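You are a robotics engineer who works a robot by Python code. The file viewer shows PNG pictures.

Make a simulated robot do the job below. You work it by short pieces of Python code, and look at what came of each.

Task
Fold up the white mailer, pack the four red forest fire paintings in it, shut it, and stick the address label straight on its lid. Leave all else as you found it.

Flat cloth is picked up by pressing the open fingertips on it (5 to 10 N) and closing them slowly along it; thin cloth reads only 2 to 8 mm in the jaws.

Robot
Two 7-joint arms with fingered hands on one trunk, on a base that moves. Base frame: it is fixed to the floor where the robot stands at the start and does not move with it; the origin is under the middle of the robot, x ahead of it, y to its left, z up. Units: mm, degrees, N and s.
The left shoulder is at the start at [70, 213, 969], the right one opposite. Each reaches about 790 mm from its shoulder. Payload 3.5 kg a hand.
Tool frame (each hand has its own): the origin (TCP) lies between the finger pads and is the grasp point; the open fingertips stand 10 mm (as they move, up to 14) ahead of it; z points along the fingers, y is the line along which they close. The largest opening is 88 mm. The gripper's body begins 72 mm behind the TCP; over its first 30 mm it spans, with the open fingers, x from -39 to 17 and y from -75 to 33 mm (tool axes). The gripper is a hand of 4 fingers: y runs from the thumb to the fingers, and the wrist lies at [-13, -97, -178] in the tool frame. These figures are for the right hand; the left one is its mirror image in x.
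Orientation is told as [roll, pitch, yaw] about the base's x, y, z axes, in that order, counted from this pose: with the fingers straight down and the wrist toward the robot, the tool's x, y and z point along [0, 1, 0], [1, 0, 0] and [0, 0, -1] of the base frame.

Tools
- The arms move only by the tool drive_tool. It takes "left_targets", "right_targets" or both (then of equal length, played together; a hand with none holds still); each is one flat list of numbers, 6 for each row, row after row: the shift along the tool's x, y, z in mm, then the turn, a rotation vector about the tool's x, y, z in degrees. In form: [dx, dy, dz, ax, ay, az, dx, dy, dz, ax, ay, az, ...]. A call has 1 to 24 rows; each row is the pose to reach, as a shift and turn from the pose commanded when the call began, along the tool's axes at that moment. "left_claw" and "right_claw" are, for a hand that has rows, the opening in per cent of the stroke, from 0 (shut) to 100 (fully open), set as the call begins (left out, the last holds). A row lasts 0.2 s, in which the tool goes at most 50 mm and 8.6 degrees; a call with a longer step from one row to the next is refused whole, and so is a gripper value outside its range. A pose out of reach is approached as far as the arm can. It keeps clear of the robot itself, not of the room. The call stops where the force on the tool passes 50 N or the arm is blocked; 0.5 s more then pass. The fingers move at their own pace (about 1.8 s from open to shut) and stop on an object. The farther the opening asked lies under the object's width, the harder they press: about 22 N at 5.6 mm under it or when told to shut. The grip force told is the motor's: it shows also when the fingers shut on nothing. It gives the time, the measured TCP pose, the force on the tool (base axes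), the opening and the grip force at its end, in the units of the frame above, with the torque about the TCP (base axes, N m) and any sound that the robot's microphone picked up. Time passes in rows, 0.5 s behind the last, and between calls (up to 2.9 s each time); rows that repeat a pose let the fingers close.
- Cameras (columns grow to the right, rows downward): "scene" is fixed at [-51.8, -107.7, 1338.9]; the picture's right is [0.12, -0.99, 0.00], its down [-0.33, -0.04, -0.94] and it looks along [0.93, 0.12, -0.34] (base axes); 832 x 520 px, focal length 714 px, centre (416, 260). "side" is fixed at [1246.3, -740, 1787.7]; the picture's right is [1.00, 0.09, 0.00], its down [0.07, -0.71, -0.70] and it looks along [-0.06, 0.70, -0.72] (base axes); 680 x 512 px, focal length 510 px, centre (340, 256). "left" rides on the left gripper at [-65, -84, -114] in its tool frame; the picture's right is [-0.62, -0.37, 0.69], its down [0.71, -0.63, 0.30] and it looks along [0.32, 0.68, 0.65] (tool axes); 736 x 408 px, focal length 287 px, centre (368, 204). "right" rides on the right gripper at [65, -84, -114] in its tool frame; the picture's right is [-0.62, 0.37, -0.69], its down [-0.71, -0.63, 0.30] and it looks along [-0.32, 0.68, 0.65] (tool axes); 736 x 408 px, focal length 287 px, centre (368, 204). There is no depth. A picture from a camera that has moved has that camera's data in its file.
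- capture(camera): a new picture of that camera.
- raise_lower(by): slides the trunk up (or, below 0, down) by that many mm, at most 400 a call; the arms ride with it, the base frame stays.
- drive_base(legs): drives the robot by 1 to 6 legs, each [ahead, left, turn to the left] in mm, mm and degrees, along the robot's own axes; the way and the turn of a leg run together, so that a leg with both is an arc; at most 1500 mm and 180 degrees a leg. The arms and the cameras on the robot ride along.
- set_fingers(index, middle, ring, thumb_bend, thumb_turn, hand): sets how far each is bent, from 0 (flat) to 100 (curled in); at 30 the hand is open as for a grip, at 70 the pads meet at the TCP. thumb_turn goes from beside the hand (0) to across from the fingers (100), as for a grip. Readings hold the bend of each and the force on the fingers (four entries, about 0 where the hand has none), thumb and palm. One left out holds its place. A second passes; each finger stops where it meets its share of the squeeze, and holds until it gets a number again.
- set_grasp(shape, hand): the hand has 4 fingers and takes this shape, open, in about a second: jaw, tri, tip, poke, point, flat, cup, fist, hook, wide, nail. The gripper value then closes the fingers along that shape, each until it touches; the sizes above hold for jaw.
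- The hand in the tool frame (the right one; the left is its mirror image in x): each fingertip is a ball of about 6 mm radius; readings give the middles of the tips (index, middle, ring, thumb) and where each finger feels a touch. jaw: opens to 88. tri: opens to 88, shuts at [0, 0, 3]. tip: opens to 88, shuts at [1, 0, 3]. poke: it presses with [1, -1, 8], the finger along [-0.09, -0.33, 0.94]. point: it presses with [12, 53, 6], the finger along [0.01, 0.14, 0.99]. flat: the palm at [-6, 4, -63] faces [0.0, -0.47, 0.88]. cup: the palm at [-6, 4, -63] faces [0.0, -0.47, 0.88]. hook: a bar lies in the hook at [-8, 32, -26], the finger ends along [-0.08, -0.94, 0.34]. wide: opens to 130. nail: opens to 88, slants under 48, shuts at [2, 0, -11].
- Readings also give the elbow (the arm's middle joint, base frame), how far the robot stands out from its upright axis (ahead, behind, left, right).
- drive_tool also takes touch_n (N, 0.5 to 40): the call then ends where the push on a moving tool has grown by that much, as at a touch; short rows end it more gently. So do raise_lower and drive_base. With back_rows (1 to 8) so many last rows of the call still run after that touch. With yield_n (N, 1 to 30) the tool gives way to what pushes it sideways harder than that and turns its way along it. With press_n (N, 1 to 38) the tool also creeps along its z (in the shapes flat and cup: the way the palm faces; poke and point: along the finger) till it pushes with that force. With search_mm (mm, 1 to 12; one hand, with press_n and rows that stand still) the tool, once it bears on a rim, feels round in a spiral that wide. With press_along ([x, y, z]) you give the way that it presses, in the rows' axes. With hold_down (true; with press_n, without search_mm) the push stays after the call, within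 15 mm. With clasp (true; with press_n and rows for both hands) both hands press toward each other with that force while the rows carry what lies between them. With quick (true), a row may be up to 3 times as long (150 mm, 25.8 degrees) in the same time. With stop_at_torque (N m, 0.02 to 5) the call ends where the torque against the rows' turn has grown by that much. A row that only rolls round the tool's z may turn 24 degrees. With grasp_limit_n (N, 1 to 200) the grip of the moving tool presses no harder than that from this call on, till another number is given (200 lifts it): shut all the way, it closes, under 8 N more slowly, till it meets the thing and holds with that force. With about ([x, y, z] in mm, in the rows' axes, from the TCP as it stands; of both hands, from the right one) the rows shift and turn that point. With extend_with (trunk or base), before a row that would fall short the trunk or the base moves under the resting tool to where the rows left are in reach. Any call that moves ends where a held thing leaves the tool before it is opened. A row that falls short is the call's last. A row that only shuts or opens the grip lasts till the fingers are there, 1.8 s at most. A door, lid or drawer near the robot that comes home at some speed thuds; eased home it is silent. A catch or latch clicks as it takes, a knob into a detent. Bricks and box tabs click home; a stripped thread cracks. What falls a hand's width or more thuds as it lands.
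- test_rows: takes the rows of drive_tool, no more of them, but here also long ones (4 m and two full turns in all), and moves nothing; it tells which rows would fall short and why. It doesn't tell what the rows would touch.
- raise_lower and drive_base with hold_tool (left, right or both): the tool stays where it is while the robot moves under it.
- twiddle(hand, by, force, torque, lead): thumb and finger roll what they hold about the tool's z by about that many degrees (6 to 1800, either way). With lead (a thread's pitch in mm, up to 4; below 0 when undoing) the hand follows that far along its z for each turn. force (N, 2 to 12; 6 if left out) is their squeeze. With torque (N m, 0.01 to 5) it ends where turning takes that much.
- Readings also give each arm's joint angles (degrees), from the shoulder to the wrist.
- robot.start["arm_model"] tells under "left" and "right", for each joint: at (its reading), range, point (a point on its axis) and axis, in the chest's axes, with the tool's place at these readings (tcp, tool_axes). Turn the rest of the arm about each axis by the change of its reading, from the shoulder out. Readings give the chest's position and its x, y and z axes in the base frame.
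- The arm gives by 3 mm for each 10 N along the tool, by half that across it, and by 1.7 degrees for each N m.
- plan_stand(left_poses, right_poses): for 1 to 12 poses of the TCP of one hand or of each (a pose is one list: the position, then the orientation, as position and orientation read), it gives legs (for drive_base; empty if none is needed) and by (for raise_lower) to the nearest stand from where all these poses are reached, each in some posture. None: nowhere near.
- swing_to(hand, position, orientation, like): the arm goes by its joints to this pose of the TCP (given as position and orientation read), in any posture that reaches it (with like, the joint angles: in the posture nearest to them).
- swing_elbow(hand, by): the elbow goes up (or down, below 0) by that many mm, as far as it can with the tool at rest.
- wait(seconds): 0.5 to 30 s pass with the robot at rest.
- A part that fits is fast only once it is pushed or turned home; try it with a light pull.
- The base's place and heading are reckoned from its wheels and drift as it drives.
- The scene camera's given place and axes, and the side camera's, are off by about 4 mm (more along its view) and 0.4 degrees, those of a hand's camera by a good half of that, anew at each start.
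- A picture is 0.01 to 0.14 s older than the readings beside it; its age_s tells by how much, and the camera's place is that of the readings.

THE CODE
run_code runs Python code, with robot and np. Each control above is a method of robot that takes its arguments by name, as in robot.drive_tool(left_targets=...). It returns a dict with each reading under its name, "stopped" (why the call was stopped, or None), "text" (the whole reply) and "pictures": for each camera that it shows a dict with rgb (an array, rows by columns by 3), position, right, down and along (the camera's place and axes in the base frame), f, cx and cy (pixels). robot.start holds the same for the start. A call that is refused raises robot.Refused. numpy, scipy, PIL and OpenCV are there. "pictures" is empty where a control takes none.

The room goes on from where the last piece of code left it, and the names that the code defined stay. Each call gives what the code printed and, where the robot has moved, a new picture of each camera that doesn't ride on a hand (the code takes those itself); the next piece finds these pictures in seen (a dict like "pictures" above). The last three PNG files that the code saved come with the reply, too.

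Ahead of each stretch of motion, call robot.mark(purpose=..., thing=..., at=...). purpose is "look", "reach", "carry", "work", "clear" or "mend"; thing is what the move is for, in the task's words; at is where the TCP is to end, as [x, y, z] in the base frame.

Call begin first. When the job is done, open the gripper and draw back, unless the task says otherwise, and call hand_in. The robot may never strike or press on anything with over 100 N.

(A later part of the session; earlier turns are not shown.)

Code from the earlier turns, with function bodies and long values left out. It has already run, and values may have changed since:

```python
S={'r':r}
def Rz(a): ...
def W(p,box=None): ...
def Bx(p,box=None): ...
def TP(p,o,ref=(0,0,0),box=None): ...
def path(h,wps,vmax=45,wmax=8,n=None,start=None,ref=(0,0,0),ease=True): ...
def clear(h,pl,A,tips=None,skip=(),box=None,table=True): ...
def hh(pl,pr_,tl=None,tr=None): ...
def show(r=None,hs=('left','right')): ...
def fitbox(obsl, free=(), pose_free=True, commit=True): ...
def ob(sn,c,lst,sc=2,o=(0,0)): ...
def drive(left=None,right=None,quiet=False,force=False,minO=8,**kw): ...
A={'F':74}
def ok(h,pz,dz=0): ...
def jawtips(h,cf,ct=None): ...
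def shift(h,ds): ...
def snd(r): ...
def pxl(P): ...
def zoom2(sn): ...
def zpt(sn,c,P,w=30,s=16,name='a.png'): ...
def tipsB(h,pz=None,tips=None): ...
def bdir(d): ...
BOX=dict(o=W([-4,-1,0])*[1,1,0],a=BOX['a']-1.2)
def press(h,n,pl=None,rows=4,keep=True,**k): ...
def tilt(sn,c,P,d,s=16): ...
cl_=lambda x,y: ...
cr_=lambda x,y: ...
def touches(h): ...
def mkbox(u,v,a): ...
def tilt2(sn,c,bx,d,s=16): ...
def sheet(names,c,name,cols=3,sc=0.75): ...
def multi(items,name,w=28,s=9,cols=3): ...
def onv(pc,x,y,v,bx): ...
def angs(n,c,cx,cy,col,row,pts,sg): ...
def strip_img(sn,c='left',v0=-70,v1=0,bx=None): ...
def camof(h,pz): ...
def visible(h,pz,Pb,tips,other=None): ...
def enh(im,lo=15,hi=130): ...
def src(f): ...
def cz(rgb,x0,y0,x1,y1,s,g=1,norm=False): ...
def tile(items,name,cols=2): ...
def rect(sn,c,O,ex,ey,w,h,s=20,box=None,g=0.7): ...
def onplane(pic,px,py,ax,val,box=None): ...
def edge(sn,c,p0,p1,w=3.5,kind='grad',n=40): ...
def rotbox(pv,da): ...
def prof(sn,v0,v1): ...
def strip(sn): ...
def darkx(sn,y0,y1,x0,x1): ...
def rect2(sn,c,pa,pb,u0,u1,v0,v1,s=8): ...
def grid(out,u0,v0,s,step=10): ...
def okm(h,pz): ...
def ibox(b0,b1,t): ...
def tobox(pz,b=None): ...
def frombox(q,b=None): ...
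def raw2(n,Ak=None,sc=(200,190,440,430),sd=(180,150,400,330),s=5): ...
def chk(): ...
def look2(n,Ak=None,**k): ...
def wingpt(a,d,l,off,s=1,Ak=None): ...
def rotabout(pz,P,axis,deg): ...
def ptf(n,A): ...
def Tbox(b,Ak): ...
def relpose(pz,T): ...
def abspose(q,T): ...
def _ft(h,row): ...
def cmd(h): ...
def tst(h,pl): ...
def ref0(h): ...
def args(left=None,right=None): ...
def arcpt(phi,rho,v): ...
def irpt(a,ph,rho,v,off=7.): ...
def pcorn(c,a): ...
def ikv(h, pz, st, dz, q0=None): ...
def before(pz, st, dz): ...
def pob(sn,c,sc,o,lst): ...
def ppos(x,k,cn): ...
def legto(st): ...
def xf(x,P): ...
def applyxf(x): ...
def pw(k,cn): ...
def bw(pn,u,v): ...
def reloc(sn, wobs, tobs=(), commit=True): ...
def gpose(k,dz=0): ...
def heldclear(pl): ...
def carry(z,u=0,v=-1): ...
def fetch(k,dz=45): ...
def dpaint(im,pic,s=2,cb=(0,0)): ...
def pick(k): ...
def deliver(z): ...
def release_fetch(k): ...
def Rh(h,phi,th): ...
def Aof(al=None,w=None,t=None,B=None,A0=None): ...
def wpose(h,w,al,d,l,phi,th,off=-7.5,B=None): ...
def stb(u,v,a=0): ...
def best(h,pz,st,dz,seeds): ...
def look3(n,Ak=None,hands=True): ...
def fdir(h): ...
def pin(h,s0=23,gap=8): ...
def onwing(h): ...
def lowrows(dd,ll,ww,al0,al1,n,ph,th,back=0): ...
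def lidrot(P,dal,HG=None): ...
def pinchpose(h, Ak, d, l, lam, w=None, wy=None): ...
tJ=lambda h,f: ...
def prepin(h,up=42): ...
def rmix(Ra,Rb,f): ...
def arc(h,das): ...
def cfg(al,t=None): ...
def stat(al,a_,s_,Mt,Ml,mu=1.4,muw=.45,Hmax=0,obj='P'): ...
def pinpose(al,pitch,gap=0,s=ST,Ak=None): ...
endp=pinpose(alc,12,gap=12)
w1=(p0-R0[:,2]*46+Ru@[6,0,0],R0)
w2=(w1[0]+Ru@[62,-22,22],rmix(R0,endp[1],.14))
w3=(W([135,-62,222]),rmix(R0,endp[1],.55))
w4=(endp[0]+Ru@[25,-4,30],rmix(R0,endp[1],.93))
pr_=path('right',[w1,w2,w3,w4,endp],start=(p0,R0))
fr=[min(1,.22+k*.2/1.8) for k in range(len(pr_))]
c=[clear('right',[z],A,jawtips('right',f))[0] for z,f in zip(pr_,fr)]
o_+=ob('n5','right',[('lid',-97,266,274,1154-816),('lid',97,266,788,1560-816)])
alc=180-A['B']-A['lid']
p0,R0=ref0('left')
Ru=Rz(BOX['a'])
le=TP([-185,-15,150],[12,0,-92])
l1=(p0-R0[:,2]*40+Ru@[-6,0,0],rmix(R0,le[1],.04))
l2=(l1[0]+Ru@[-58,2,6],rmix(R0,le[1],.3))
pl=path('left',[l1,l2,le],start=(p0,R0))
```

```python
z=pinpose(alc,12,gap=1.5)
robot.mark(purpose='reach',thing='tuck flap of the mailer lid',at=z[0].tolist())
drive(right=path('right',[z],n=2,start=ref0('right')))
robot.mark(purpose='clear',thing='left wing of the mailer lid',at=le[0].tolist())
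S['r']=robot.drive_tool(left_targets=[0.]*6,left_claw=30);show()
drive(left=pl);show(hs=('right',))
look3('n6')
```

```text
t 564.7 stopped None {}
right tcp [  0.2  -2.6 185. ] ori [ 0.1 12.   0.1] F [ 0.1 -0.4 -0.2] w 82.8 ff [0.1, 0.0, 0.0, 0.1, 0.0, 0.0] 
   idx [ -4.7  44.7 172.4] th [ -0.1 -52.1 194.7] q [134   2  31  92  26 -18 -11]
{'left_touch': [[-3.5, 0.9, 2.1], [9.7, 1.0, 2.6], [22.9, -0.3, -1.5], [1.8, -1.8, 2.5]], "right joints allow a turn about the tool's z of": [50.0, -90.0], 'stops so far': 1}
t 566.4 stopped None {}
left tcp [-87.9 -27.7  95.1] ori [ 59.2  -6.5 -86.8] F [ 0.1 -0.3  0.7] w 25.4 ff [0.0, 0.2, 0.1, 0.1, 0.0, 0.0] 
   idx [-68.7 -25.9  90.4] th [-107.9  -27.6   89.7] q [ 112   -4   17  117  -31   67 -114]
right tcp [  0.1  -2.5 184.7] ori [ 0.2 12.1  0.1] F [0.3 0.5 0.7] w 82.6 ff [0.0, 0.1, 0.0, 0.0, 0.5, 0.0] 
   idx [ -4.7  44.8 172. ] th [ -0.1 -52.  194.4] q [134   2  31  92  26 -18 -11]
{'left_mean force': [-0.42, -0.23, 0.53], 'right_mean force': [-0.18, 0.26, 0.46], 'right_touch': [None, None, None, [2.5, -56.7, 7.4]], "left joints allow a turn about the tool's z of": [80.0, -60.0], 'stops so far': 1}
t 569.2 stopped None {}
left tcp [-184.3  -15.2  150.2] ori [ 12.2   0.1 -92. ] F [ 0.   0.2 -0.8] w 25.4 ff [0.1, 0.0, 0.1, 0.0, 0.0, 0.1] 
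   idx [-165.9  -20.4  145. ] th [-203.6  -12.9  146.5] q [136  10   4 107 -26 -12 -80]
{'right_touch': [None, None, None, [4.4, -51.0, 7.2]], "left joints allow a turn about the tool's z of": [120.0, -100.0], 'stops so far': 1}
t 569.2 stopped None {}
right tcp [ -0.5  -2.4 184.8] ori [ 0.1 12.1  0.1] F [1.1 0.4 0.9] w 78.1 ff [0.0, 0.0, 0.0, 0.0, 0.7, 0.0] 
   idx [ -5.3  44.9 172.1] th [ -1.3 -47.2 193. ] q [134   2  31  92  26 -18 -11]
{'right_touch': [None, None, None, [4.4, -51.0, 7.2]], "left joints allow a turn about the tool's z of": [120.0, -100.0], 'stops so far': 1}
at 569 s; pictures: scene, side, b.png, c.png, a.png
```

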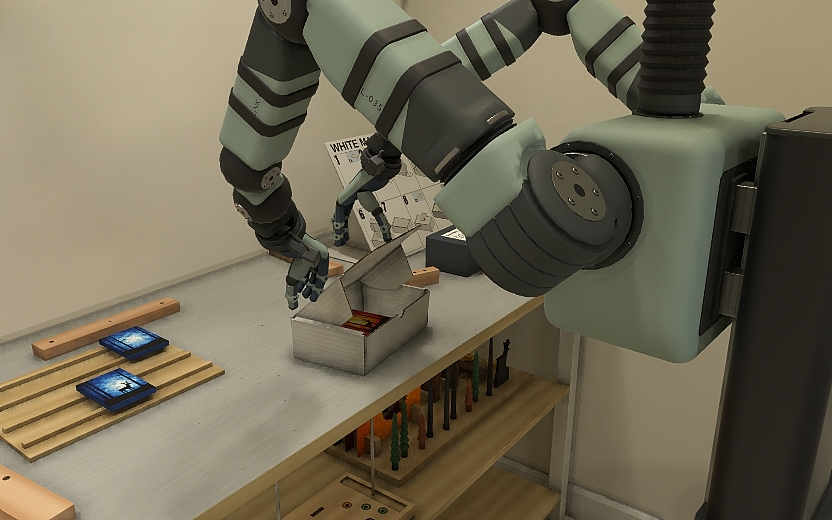

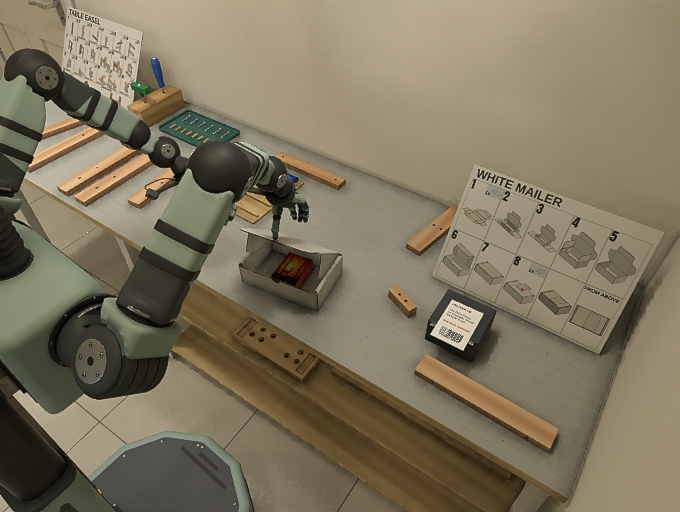

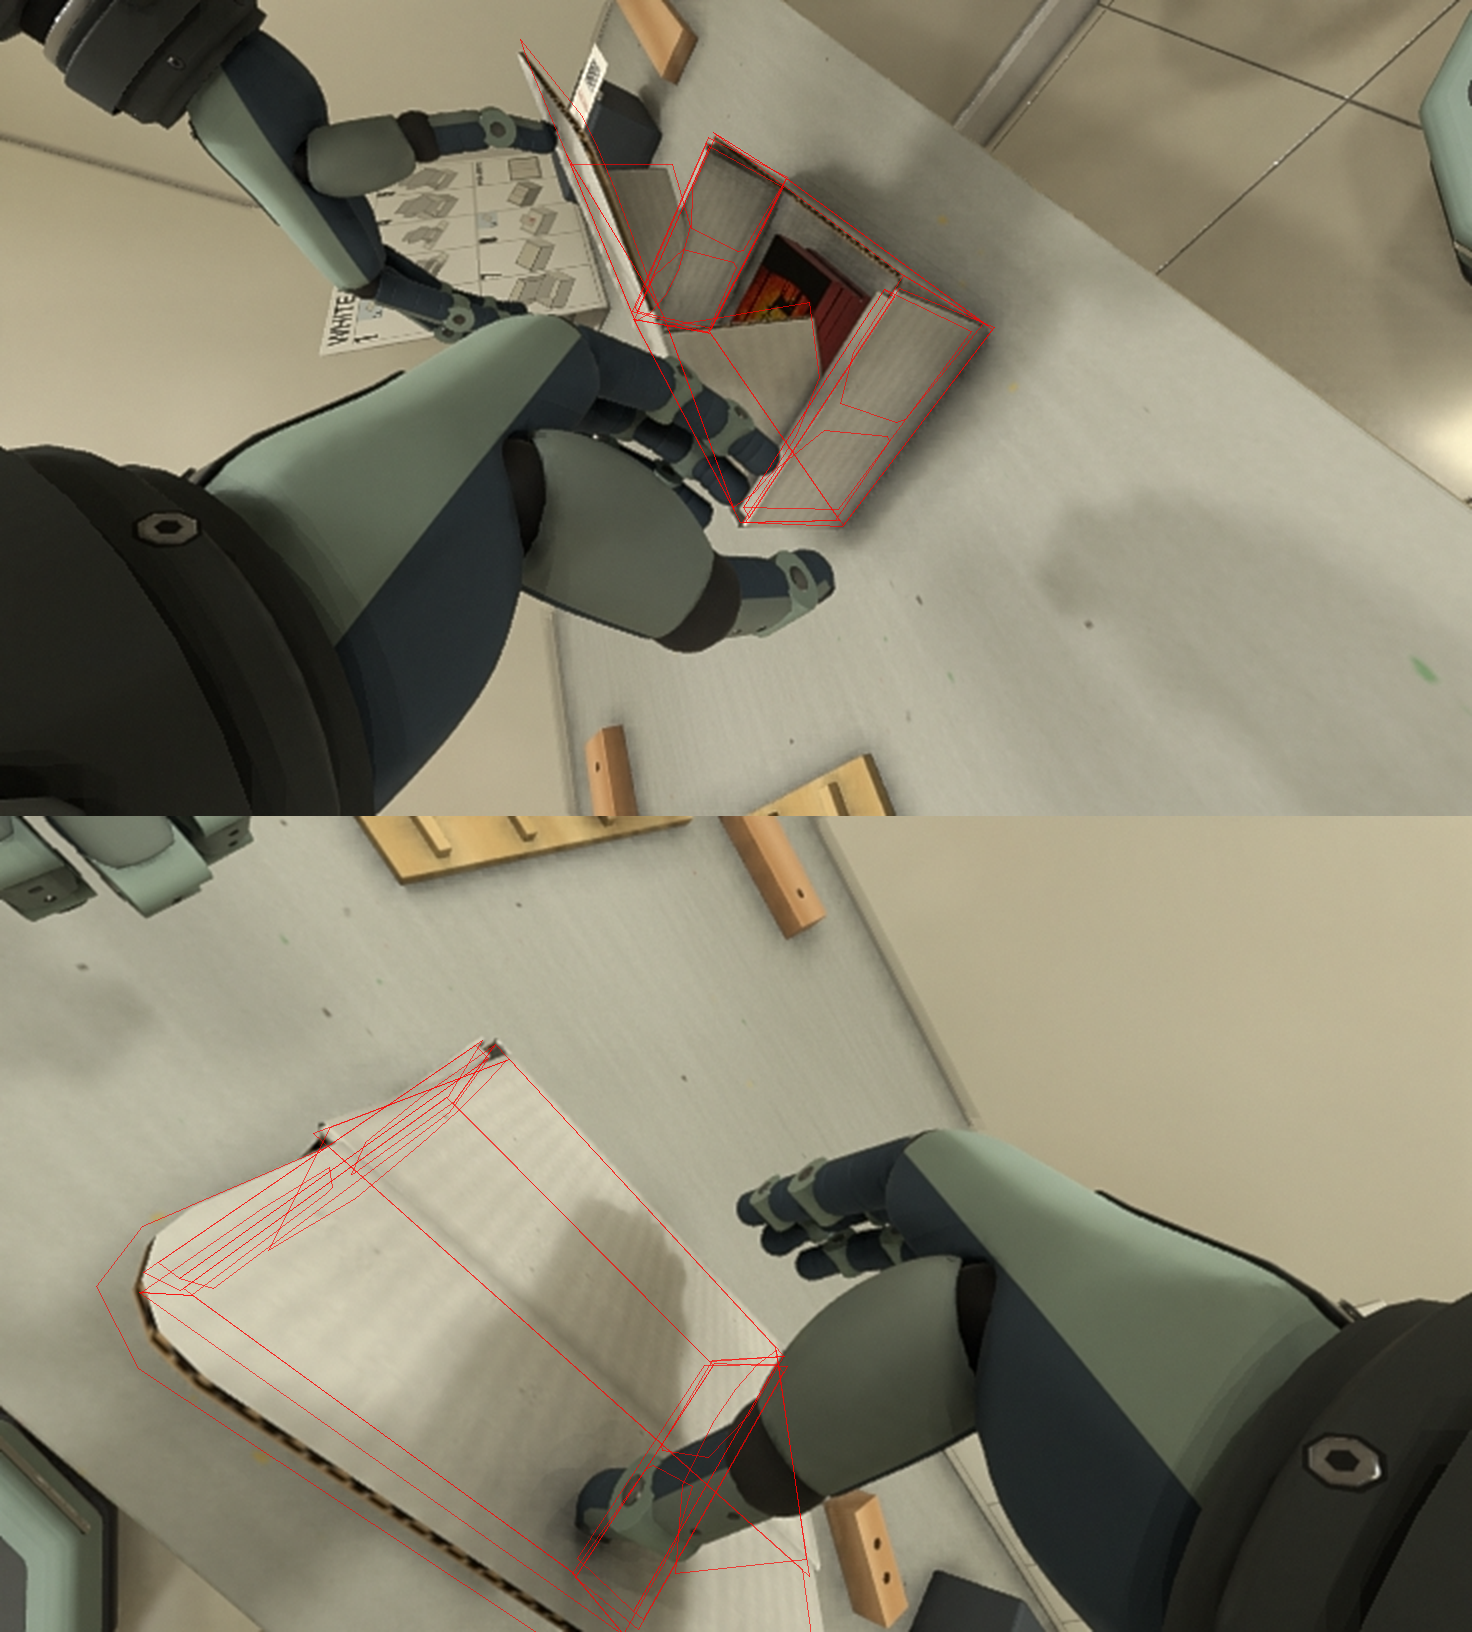

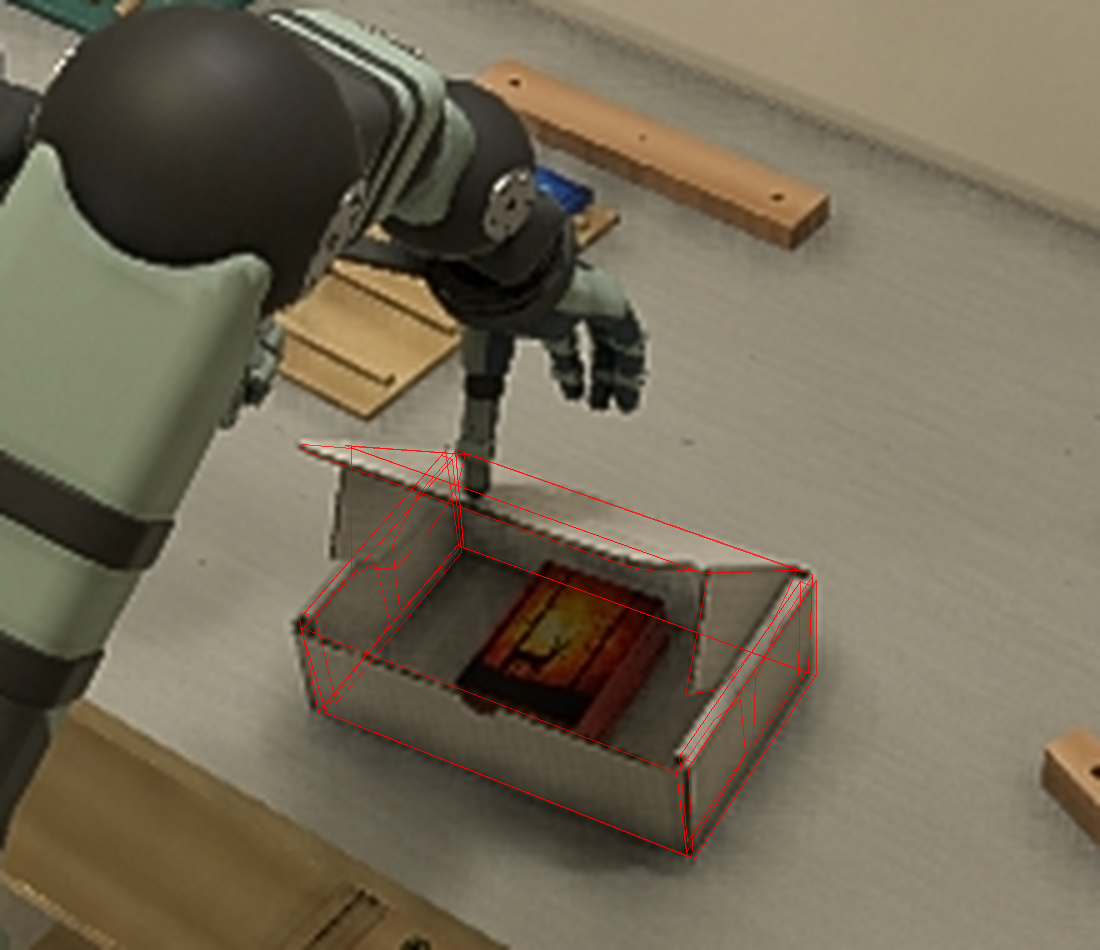

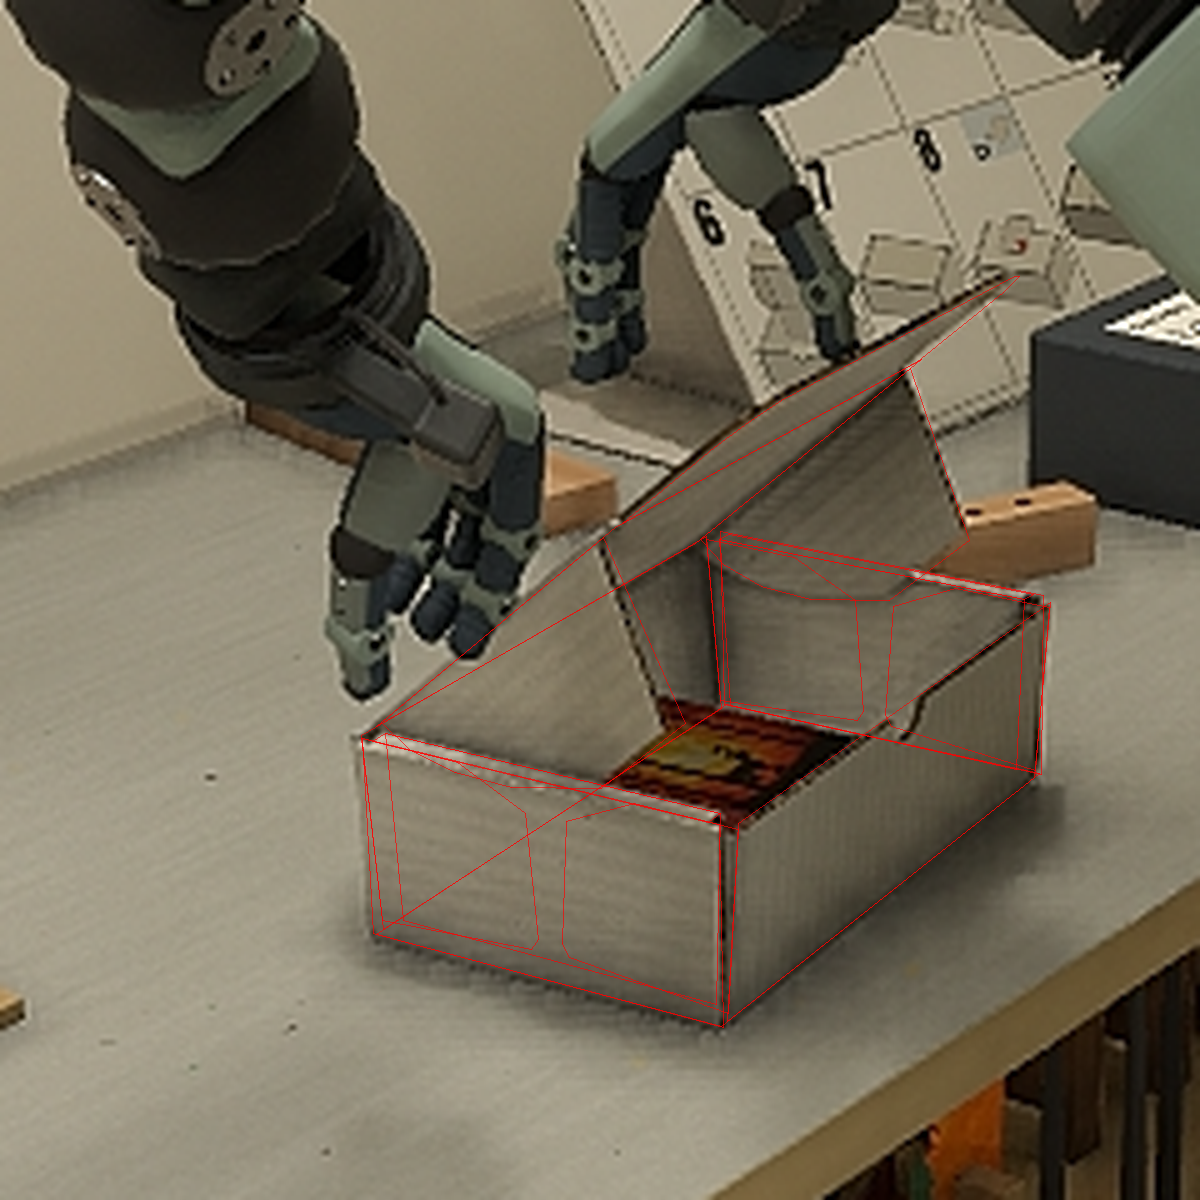

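```python
A.update(wl=87.5,wr=87.5)
als=[40,36,31,26,21,16,11.5,7.5,4,1.8,1]
pit=[14,17,19,19,18,15.5,11.5,7.5,4,1.8,1]
pr_=[pinpose(a,p,gap=.5,s=47.5) for a,p in zip(als,pit)]
print([clear('right',[z],Aof(a),jawtips('right',1))[0][0] for z,a in zip(pr_,als)])
robot.mark(purpose='work',thing='lid of the mailer',at=pr_[-1][0].tolist())
drive(right=pr_)
print(S['r']['right_fingertips'])
A.update(Aof(1));look3('n7')
```

```text
[-1, -1, -1, -1, -1, -1, -1, -1, -1, -1, -1]
t 572.1 stopped None {}
right tcp [  1.1 -56.   82.3] ori [-0.2  0.5  0.2] F [-0.2 -0.1  4.4] w 87.9 ff [0.0, 4.2, 0.0, 0.0, 0.0, 0.0] 
   idx [-3.8 -7.2 79.3] th [   1.5 -105.6   82. ] q [125   4  28 113  22  21  -6]
{'right_touch': [None, [-7.1, 53.2, 10.6], None, None], "right joints allow a turn about the tool's z of": [90.0, -230.0], 'stops so far': 1}
[[4.8, 48.9, 2.5], [-8.9, 50.7, 2.3], [-23.0, 51.6, 0.3], [-0.3, -49.6, 0.7]]
at 572 s; pictures: scene, side, b.png, c.png, a.png
```

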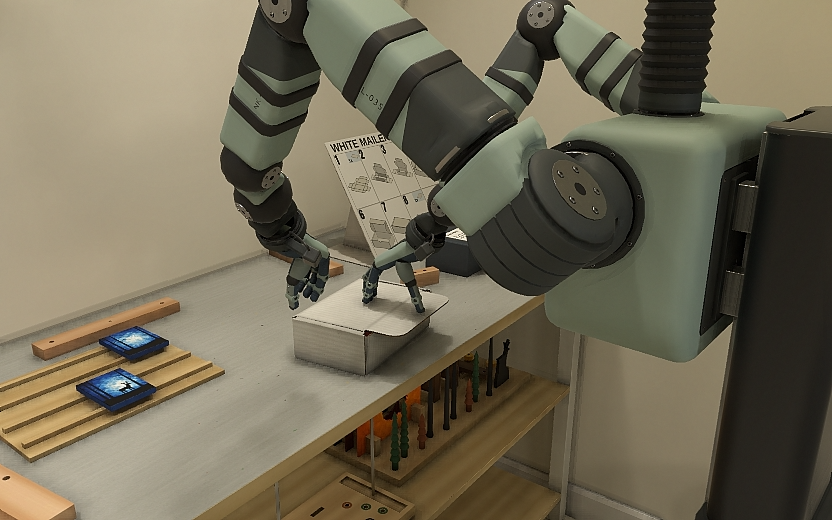

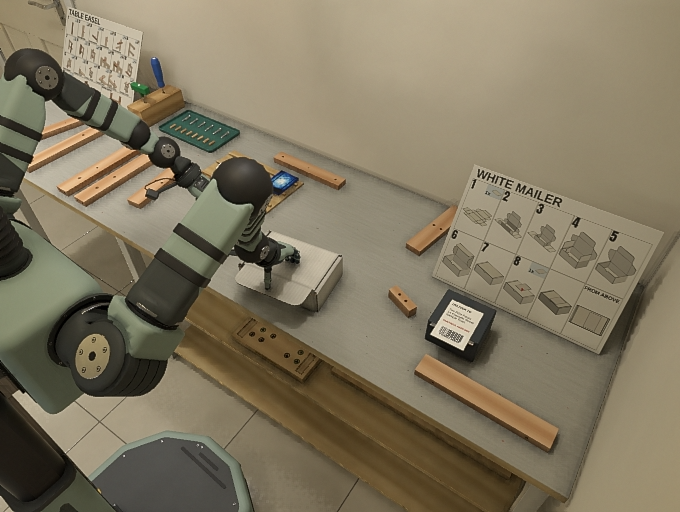

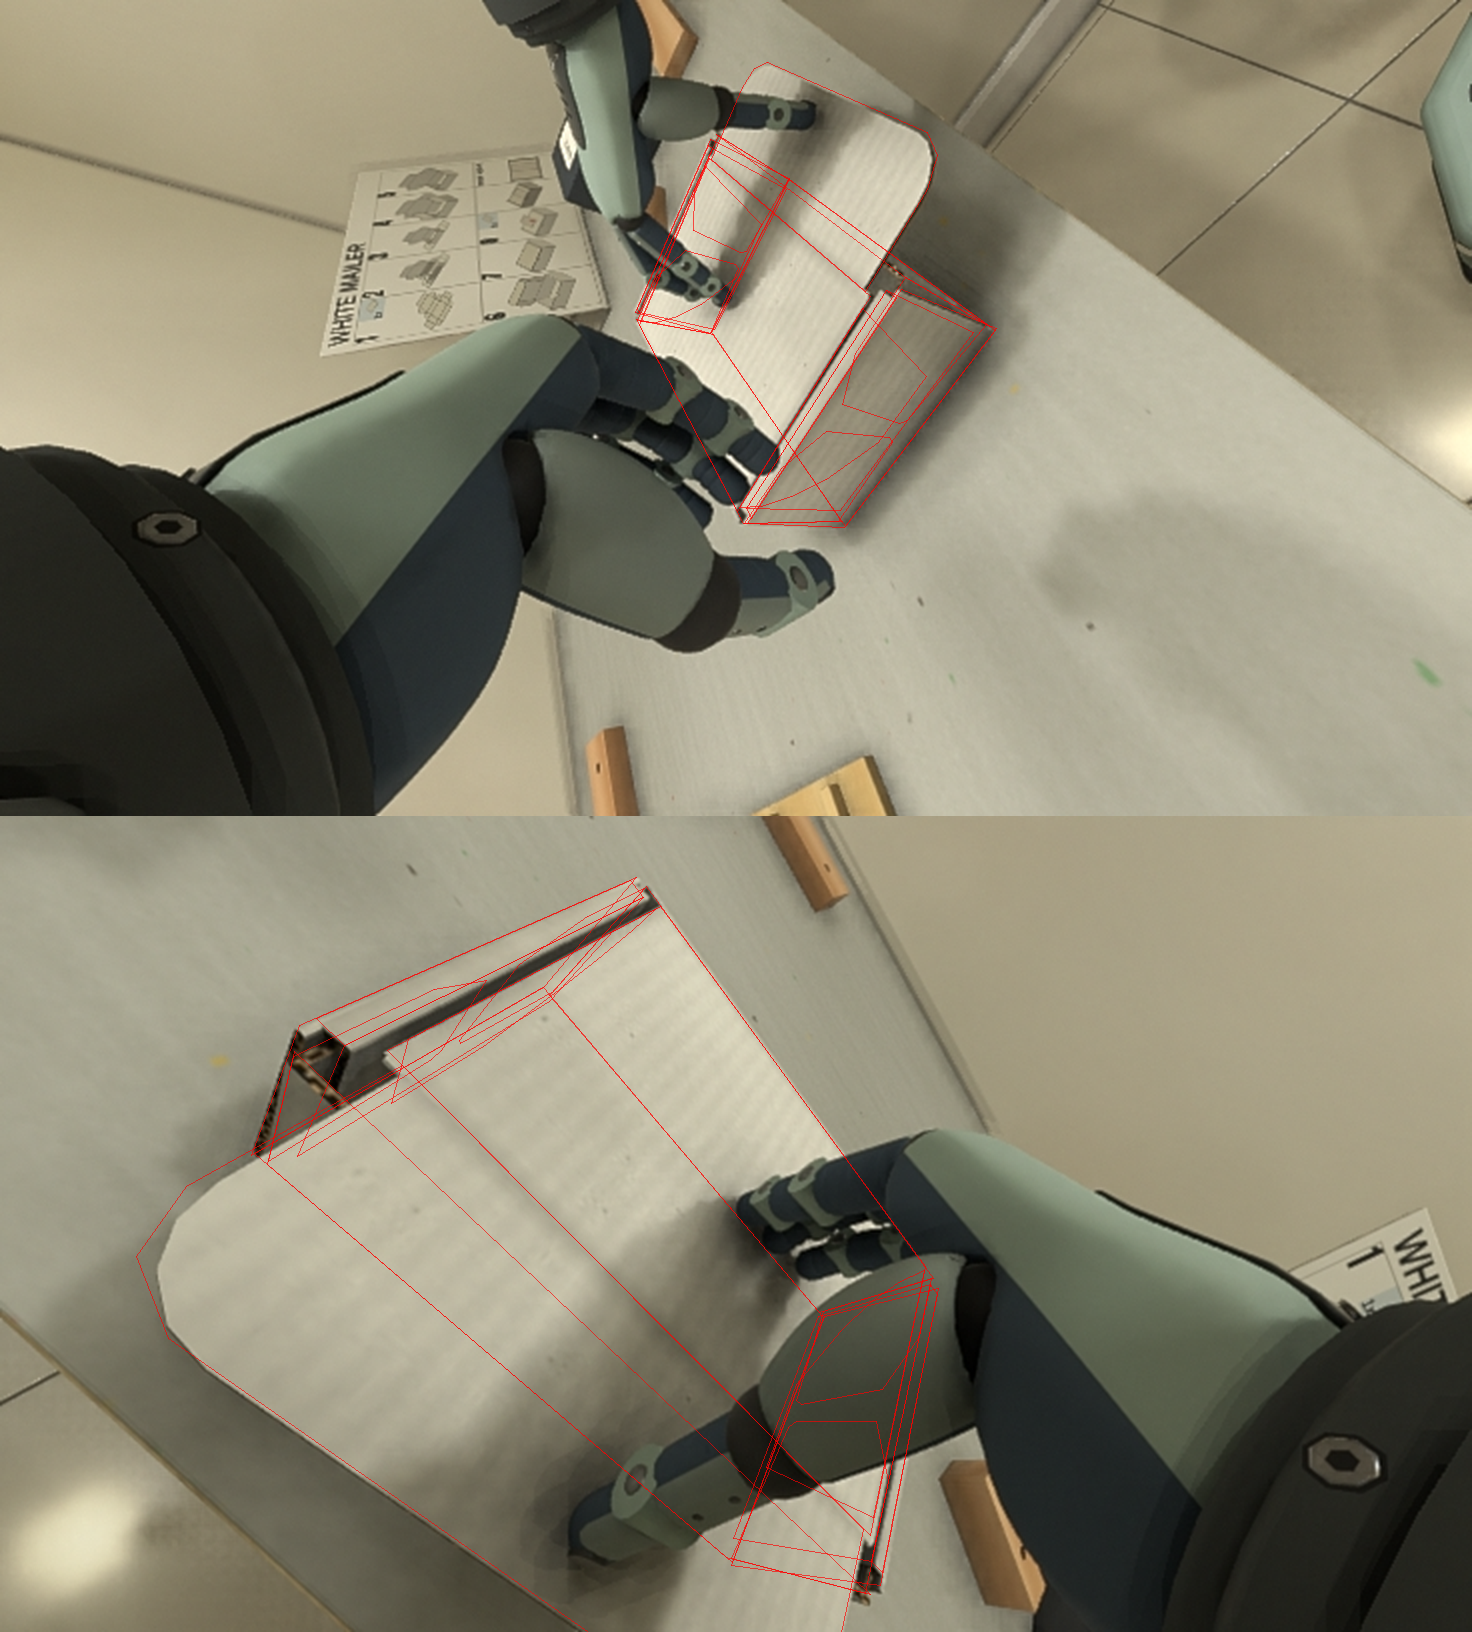

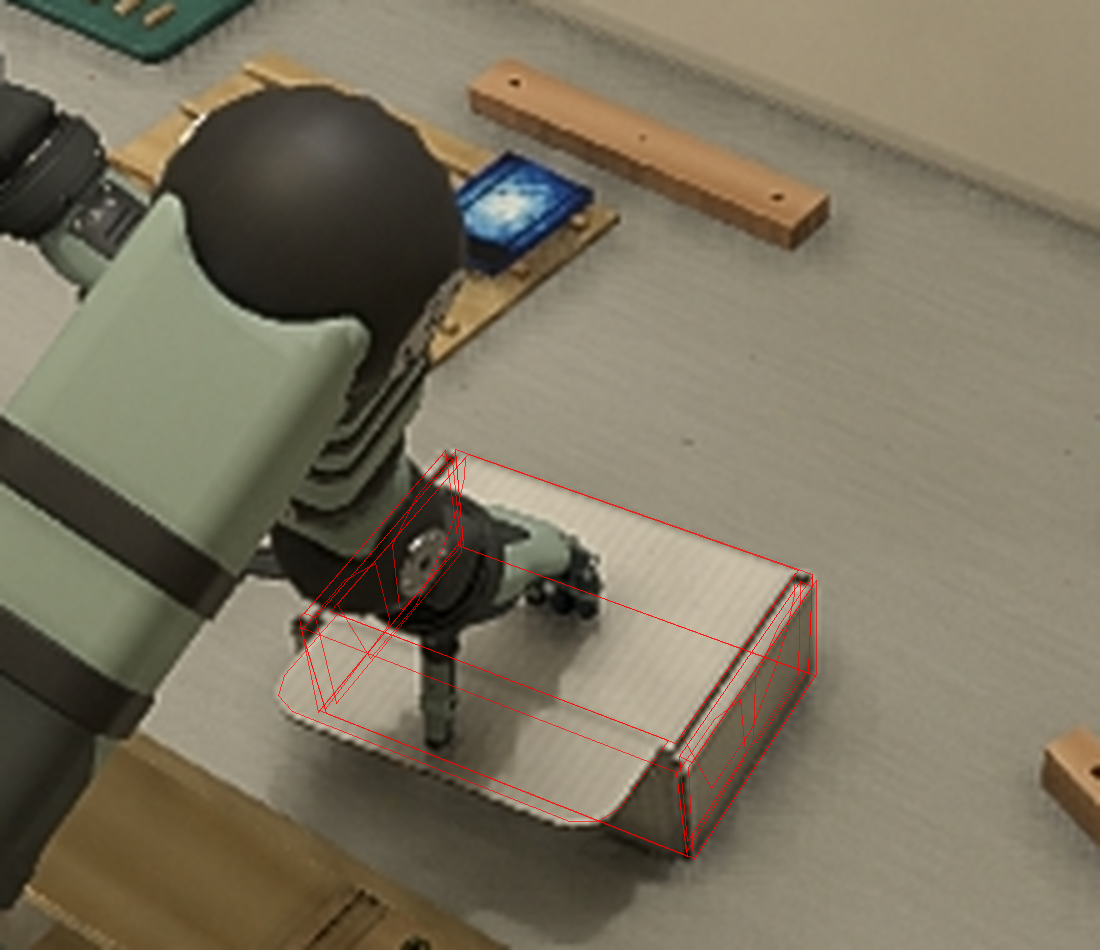

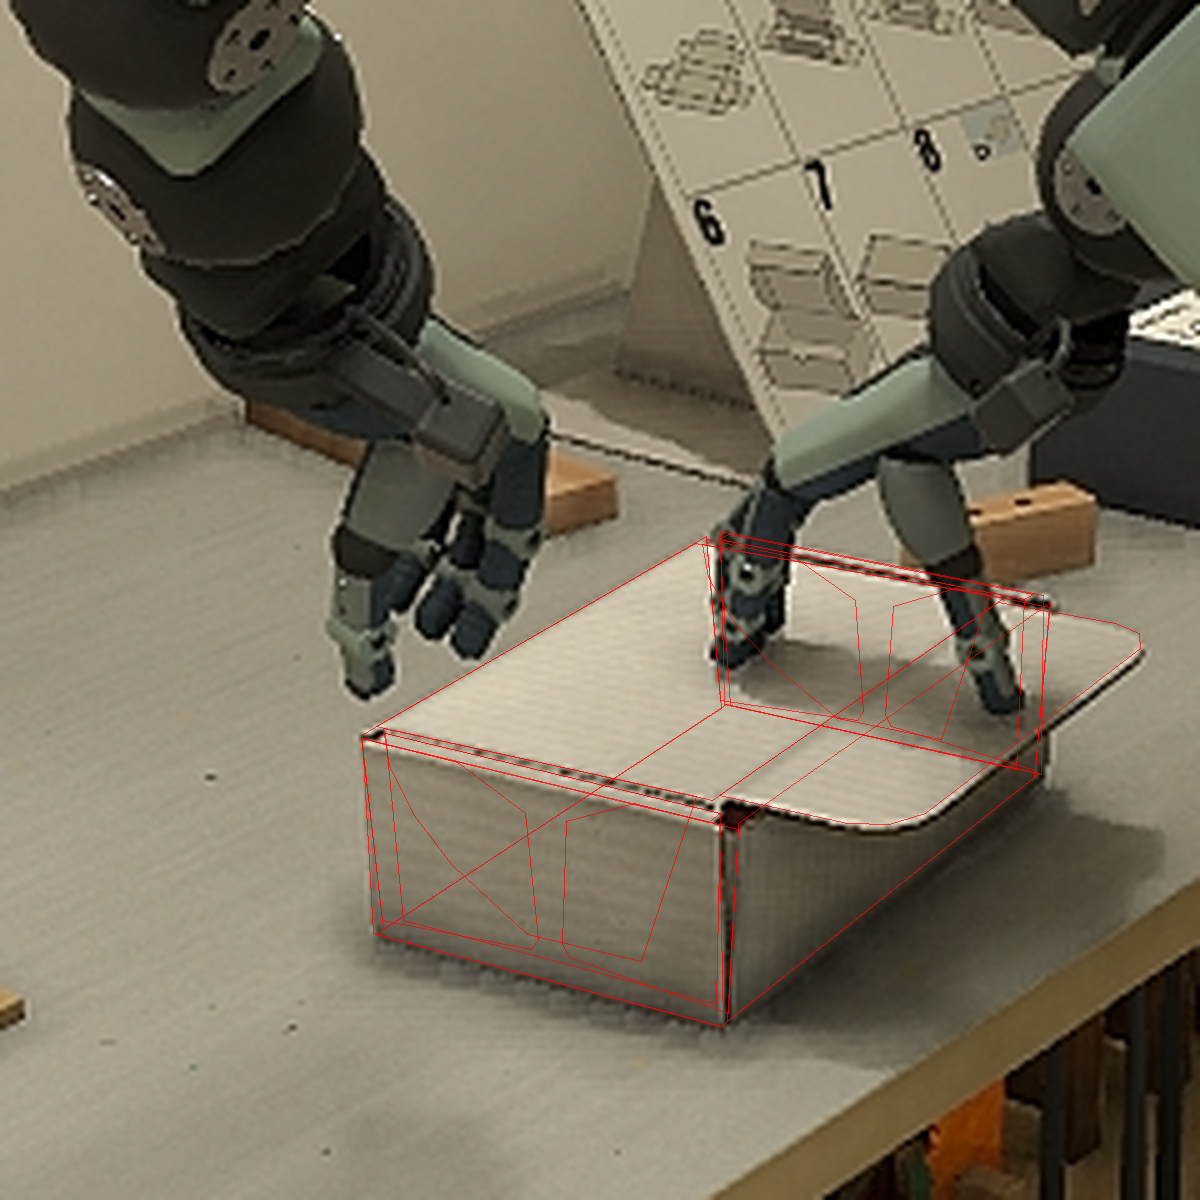

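```python
def strad(al,t=None,a_=52.5,s_=47.5,r=8,roll=True):
    Rg,ps,sf=cfg(al,t);a=np.radians(al)
    e1=np.array([np.cos(a),-np.sin(a)]);n1=np.array([np.sin(a),np.cos(a)]);e2=np.array([-np.cos(ps),-np.sin(ps)]);n2=np.array([-np.sin(ps),np.cos(ps)])
    tt=(a+ps) if roll else 0
    F=Rg+(a_-tt*3.2)*e1+r*n1;T=Rg+(s_-tt*2.8)*e2+r*n2;c=F-T
    return dict(F=F,T=T,mid=(F+T)/2,c=np.hypot(*c),pit=-np.degrees(np.arctan2(c[1],c[0])),t=np.degrees(a+ps),tip=Rg+64*e2,al=al)
def sp(d,u=1,dz=0): return TP([u,d['mid'][0],d['mid'][1]+dz],[0,d['pit'],0],ref=(0,0,1.8))
for al in (1,2,3,4,5,6,8,10,13,16,20,24,27):
    d=strad(al);print(al,round(d['t']),d['mid'].round(1),round(d['c'],1),round(d['pit'],1),d['tip'].round(),d['T'].round())
print(Bx(ref0('right')[0]),Bx(sp(strad(1))[0]))
```

```text
1 3 [-55.6  78.7] 100.1 -0.5 [-122.   70.] [-106.   78.]
2 13 [-55.7  76.9] 99.8 -4.2 [-121.   62.] [-105.   73.]
3 22 [-55.3  75.4] 98.9 -7.5 [-118.   56.] [-104.   69.]
4 30 [-54.4  74.4] 97.6 -10.5 [-115.   50.] [-102.   66.]
5 38 [-53.4  73.9] 96.1 -12.9 [-111.   47.] [-100.   63.]
6 44 [-52.3  73.9] 94.5 -14.9 [-108.   44.] [-98.  62.]
8 54 [-50.1  75. ] 91.3 -17.7 [-101.   42.] [-94.  61.]
10 62 [-48.1  77.1] 88.5 -19.3 [-96.  42.] [-90.  62.]
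13 70 [-45.4  81.2] 85.1 -20.3 [-89.  45.] [-85.  66.]
16 76 [-43.   85.8] 82.3 -20.2 [-85.  50.] [-82.  72.]
20 82 [-39.9  92.4] 79.3 -19.1 [-80.  58.] [-77.  79.]
24 87 [-36.7  99.1] 76.8 -17.4 [-76.  66.] [-73.  88.]
27 90 [-34.1 104.1] 75.2 -15.9 [-72.  72.] [-70.  94.]
[  1.1 -57.   81. ] [  1.  -55.6  80.5]
at 572 s; pictures: scene, side
```

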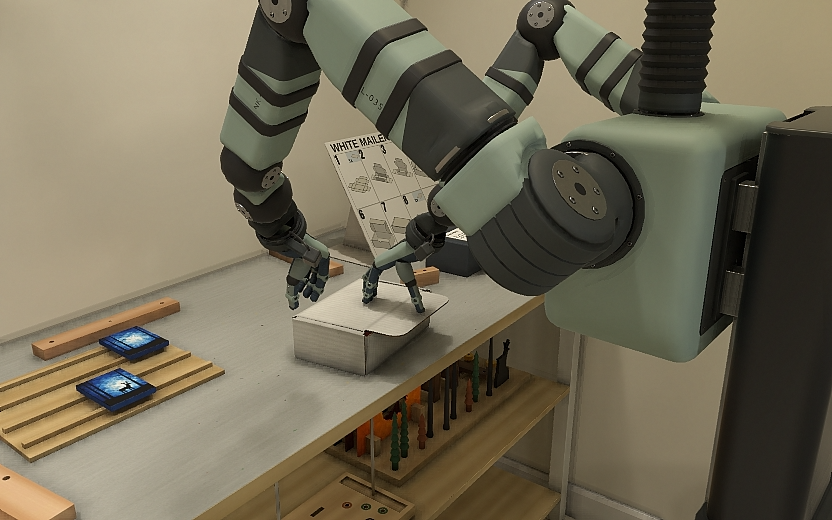

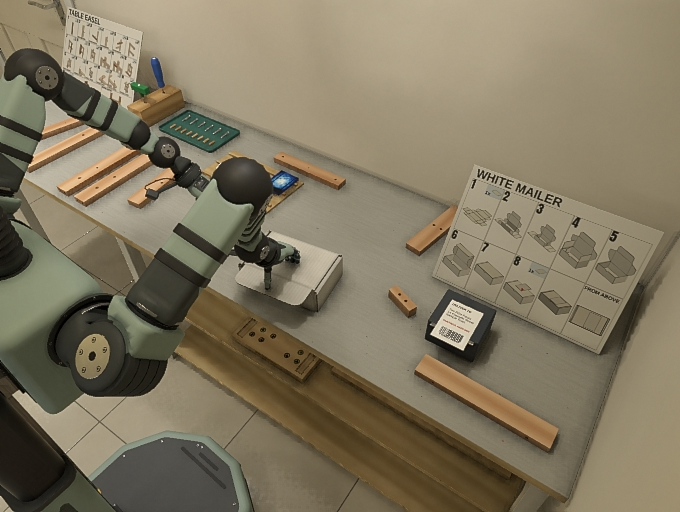

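```python
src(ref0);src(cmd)
als=[1,1.3,1.7,2.2,2.7,3.2,3.8,4.5,5.2,6,7,8,8.3,8.3]
pr_=[sp(strad(a),dz=.5) for a in als]
print(tst('right',pr_))
robot.mark(purpose='work',thing='tuck flap of the mailer lid',at=pr_[-1][0].tolist())
Rr=ref0('right')[1]
drive(right=pr_,press_n=12,press_along=(Rr.T@[0,0,-1.]).tolist())
print(S['r']['right_fingertips'],Bx(ref0('right')[0]))
look3('n8',Aof(8,t=54))
```

```text
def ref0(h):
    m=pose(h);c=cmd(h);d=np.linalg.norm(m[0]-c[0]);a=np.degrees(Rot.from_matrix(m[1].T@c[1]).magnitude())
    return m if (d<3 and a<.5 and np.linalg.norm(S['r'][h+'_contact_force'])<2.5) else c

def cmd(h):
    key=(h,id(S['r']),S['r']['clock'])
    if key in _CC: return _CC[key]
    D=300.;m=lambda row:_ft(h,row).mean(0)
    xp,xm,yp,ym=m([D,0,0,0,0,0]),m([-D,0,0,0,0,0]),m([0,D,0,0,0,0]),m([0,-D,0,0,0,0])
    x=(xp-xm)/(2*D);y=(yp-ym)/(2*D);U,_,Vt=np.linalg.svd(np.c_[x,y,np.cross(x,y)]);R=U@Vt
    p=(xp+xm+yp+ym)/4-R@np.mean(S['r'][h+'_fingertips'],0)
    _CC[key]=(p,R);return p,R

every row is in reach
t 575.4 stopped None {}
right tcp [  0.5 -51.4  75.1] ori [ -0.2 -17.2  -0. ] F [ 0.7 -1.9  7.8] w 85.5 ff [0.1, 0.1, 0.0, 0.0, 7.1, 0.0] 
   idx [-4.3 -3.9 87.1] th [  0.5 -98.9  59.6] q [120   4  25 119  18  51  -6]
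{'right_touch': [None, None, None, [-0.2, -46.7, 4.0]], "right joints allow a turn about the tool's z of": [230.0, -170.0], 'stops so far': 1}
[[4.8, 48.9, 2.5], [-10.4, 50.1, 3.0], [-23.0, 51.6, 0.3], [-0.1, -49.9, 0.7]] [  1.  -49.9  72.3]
at 575 s; pictures: scene, side, b.png, c.png, a.png
```

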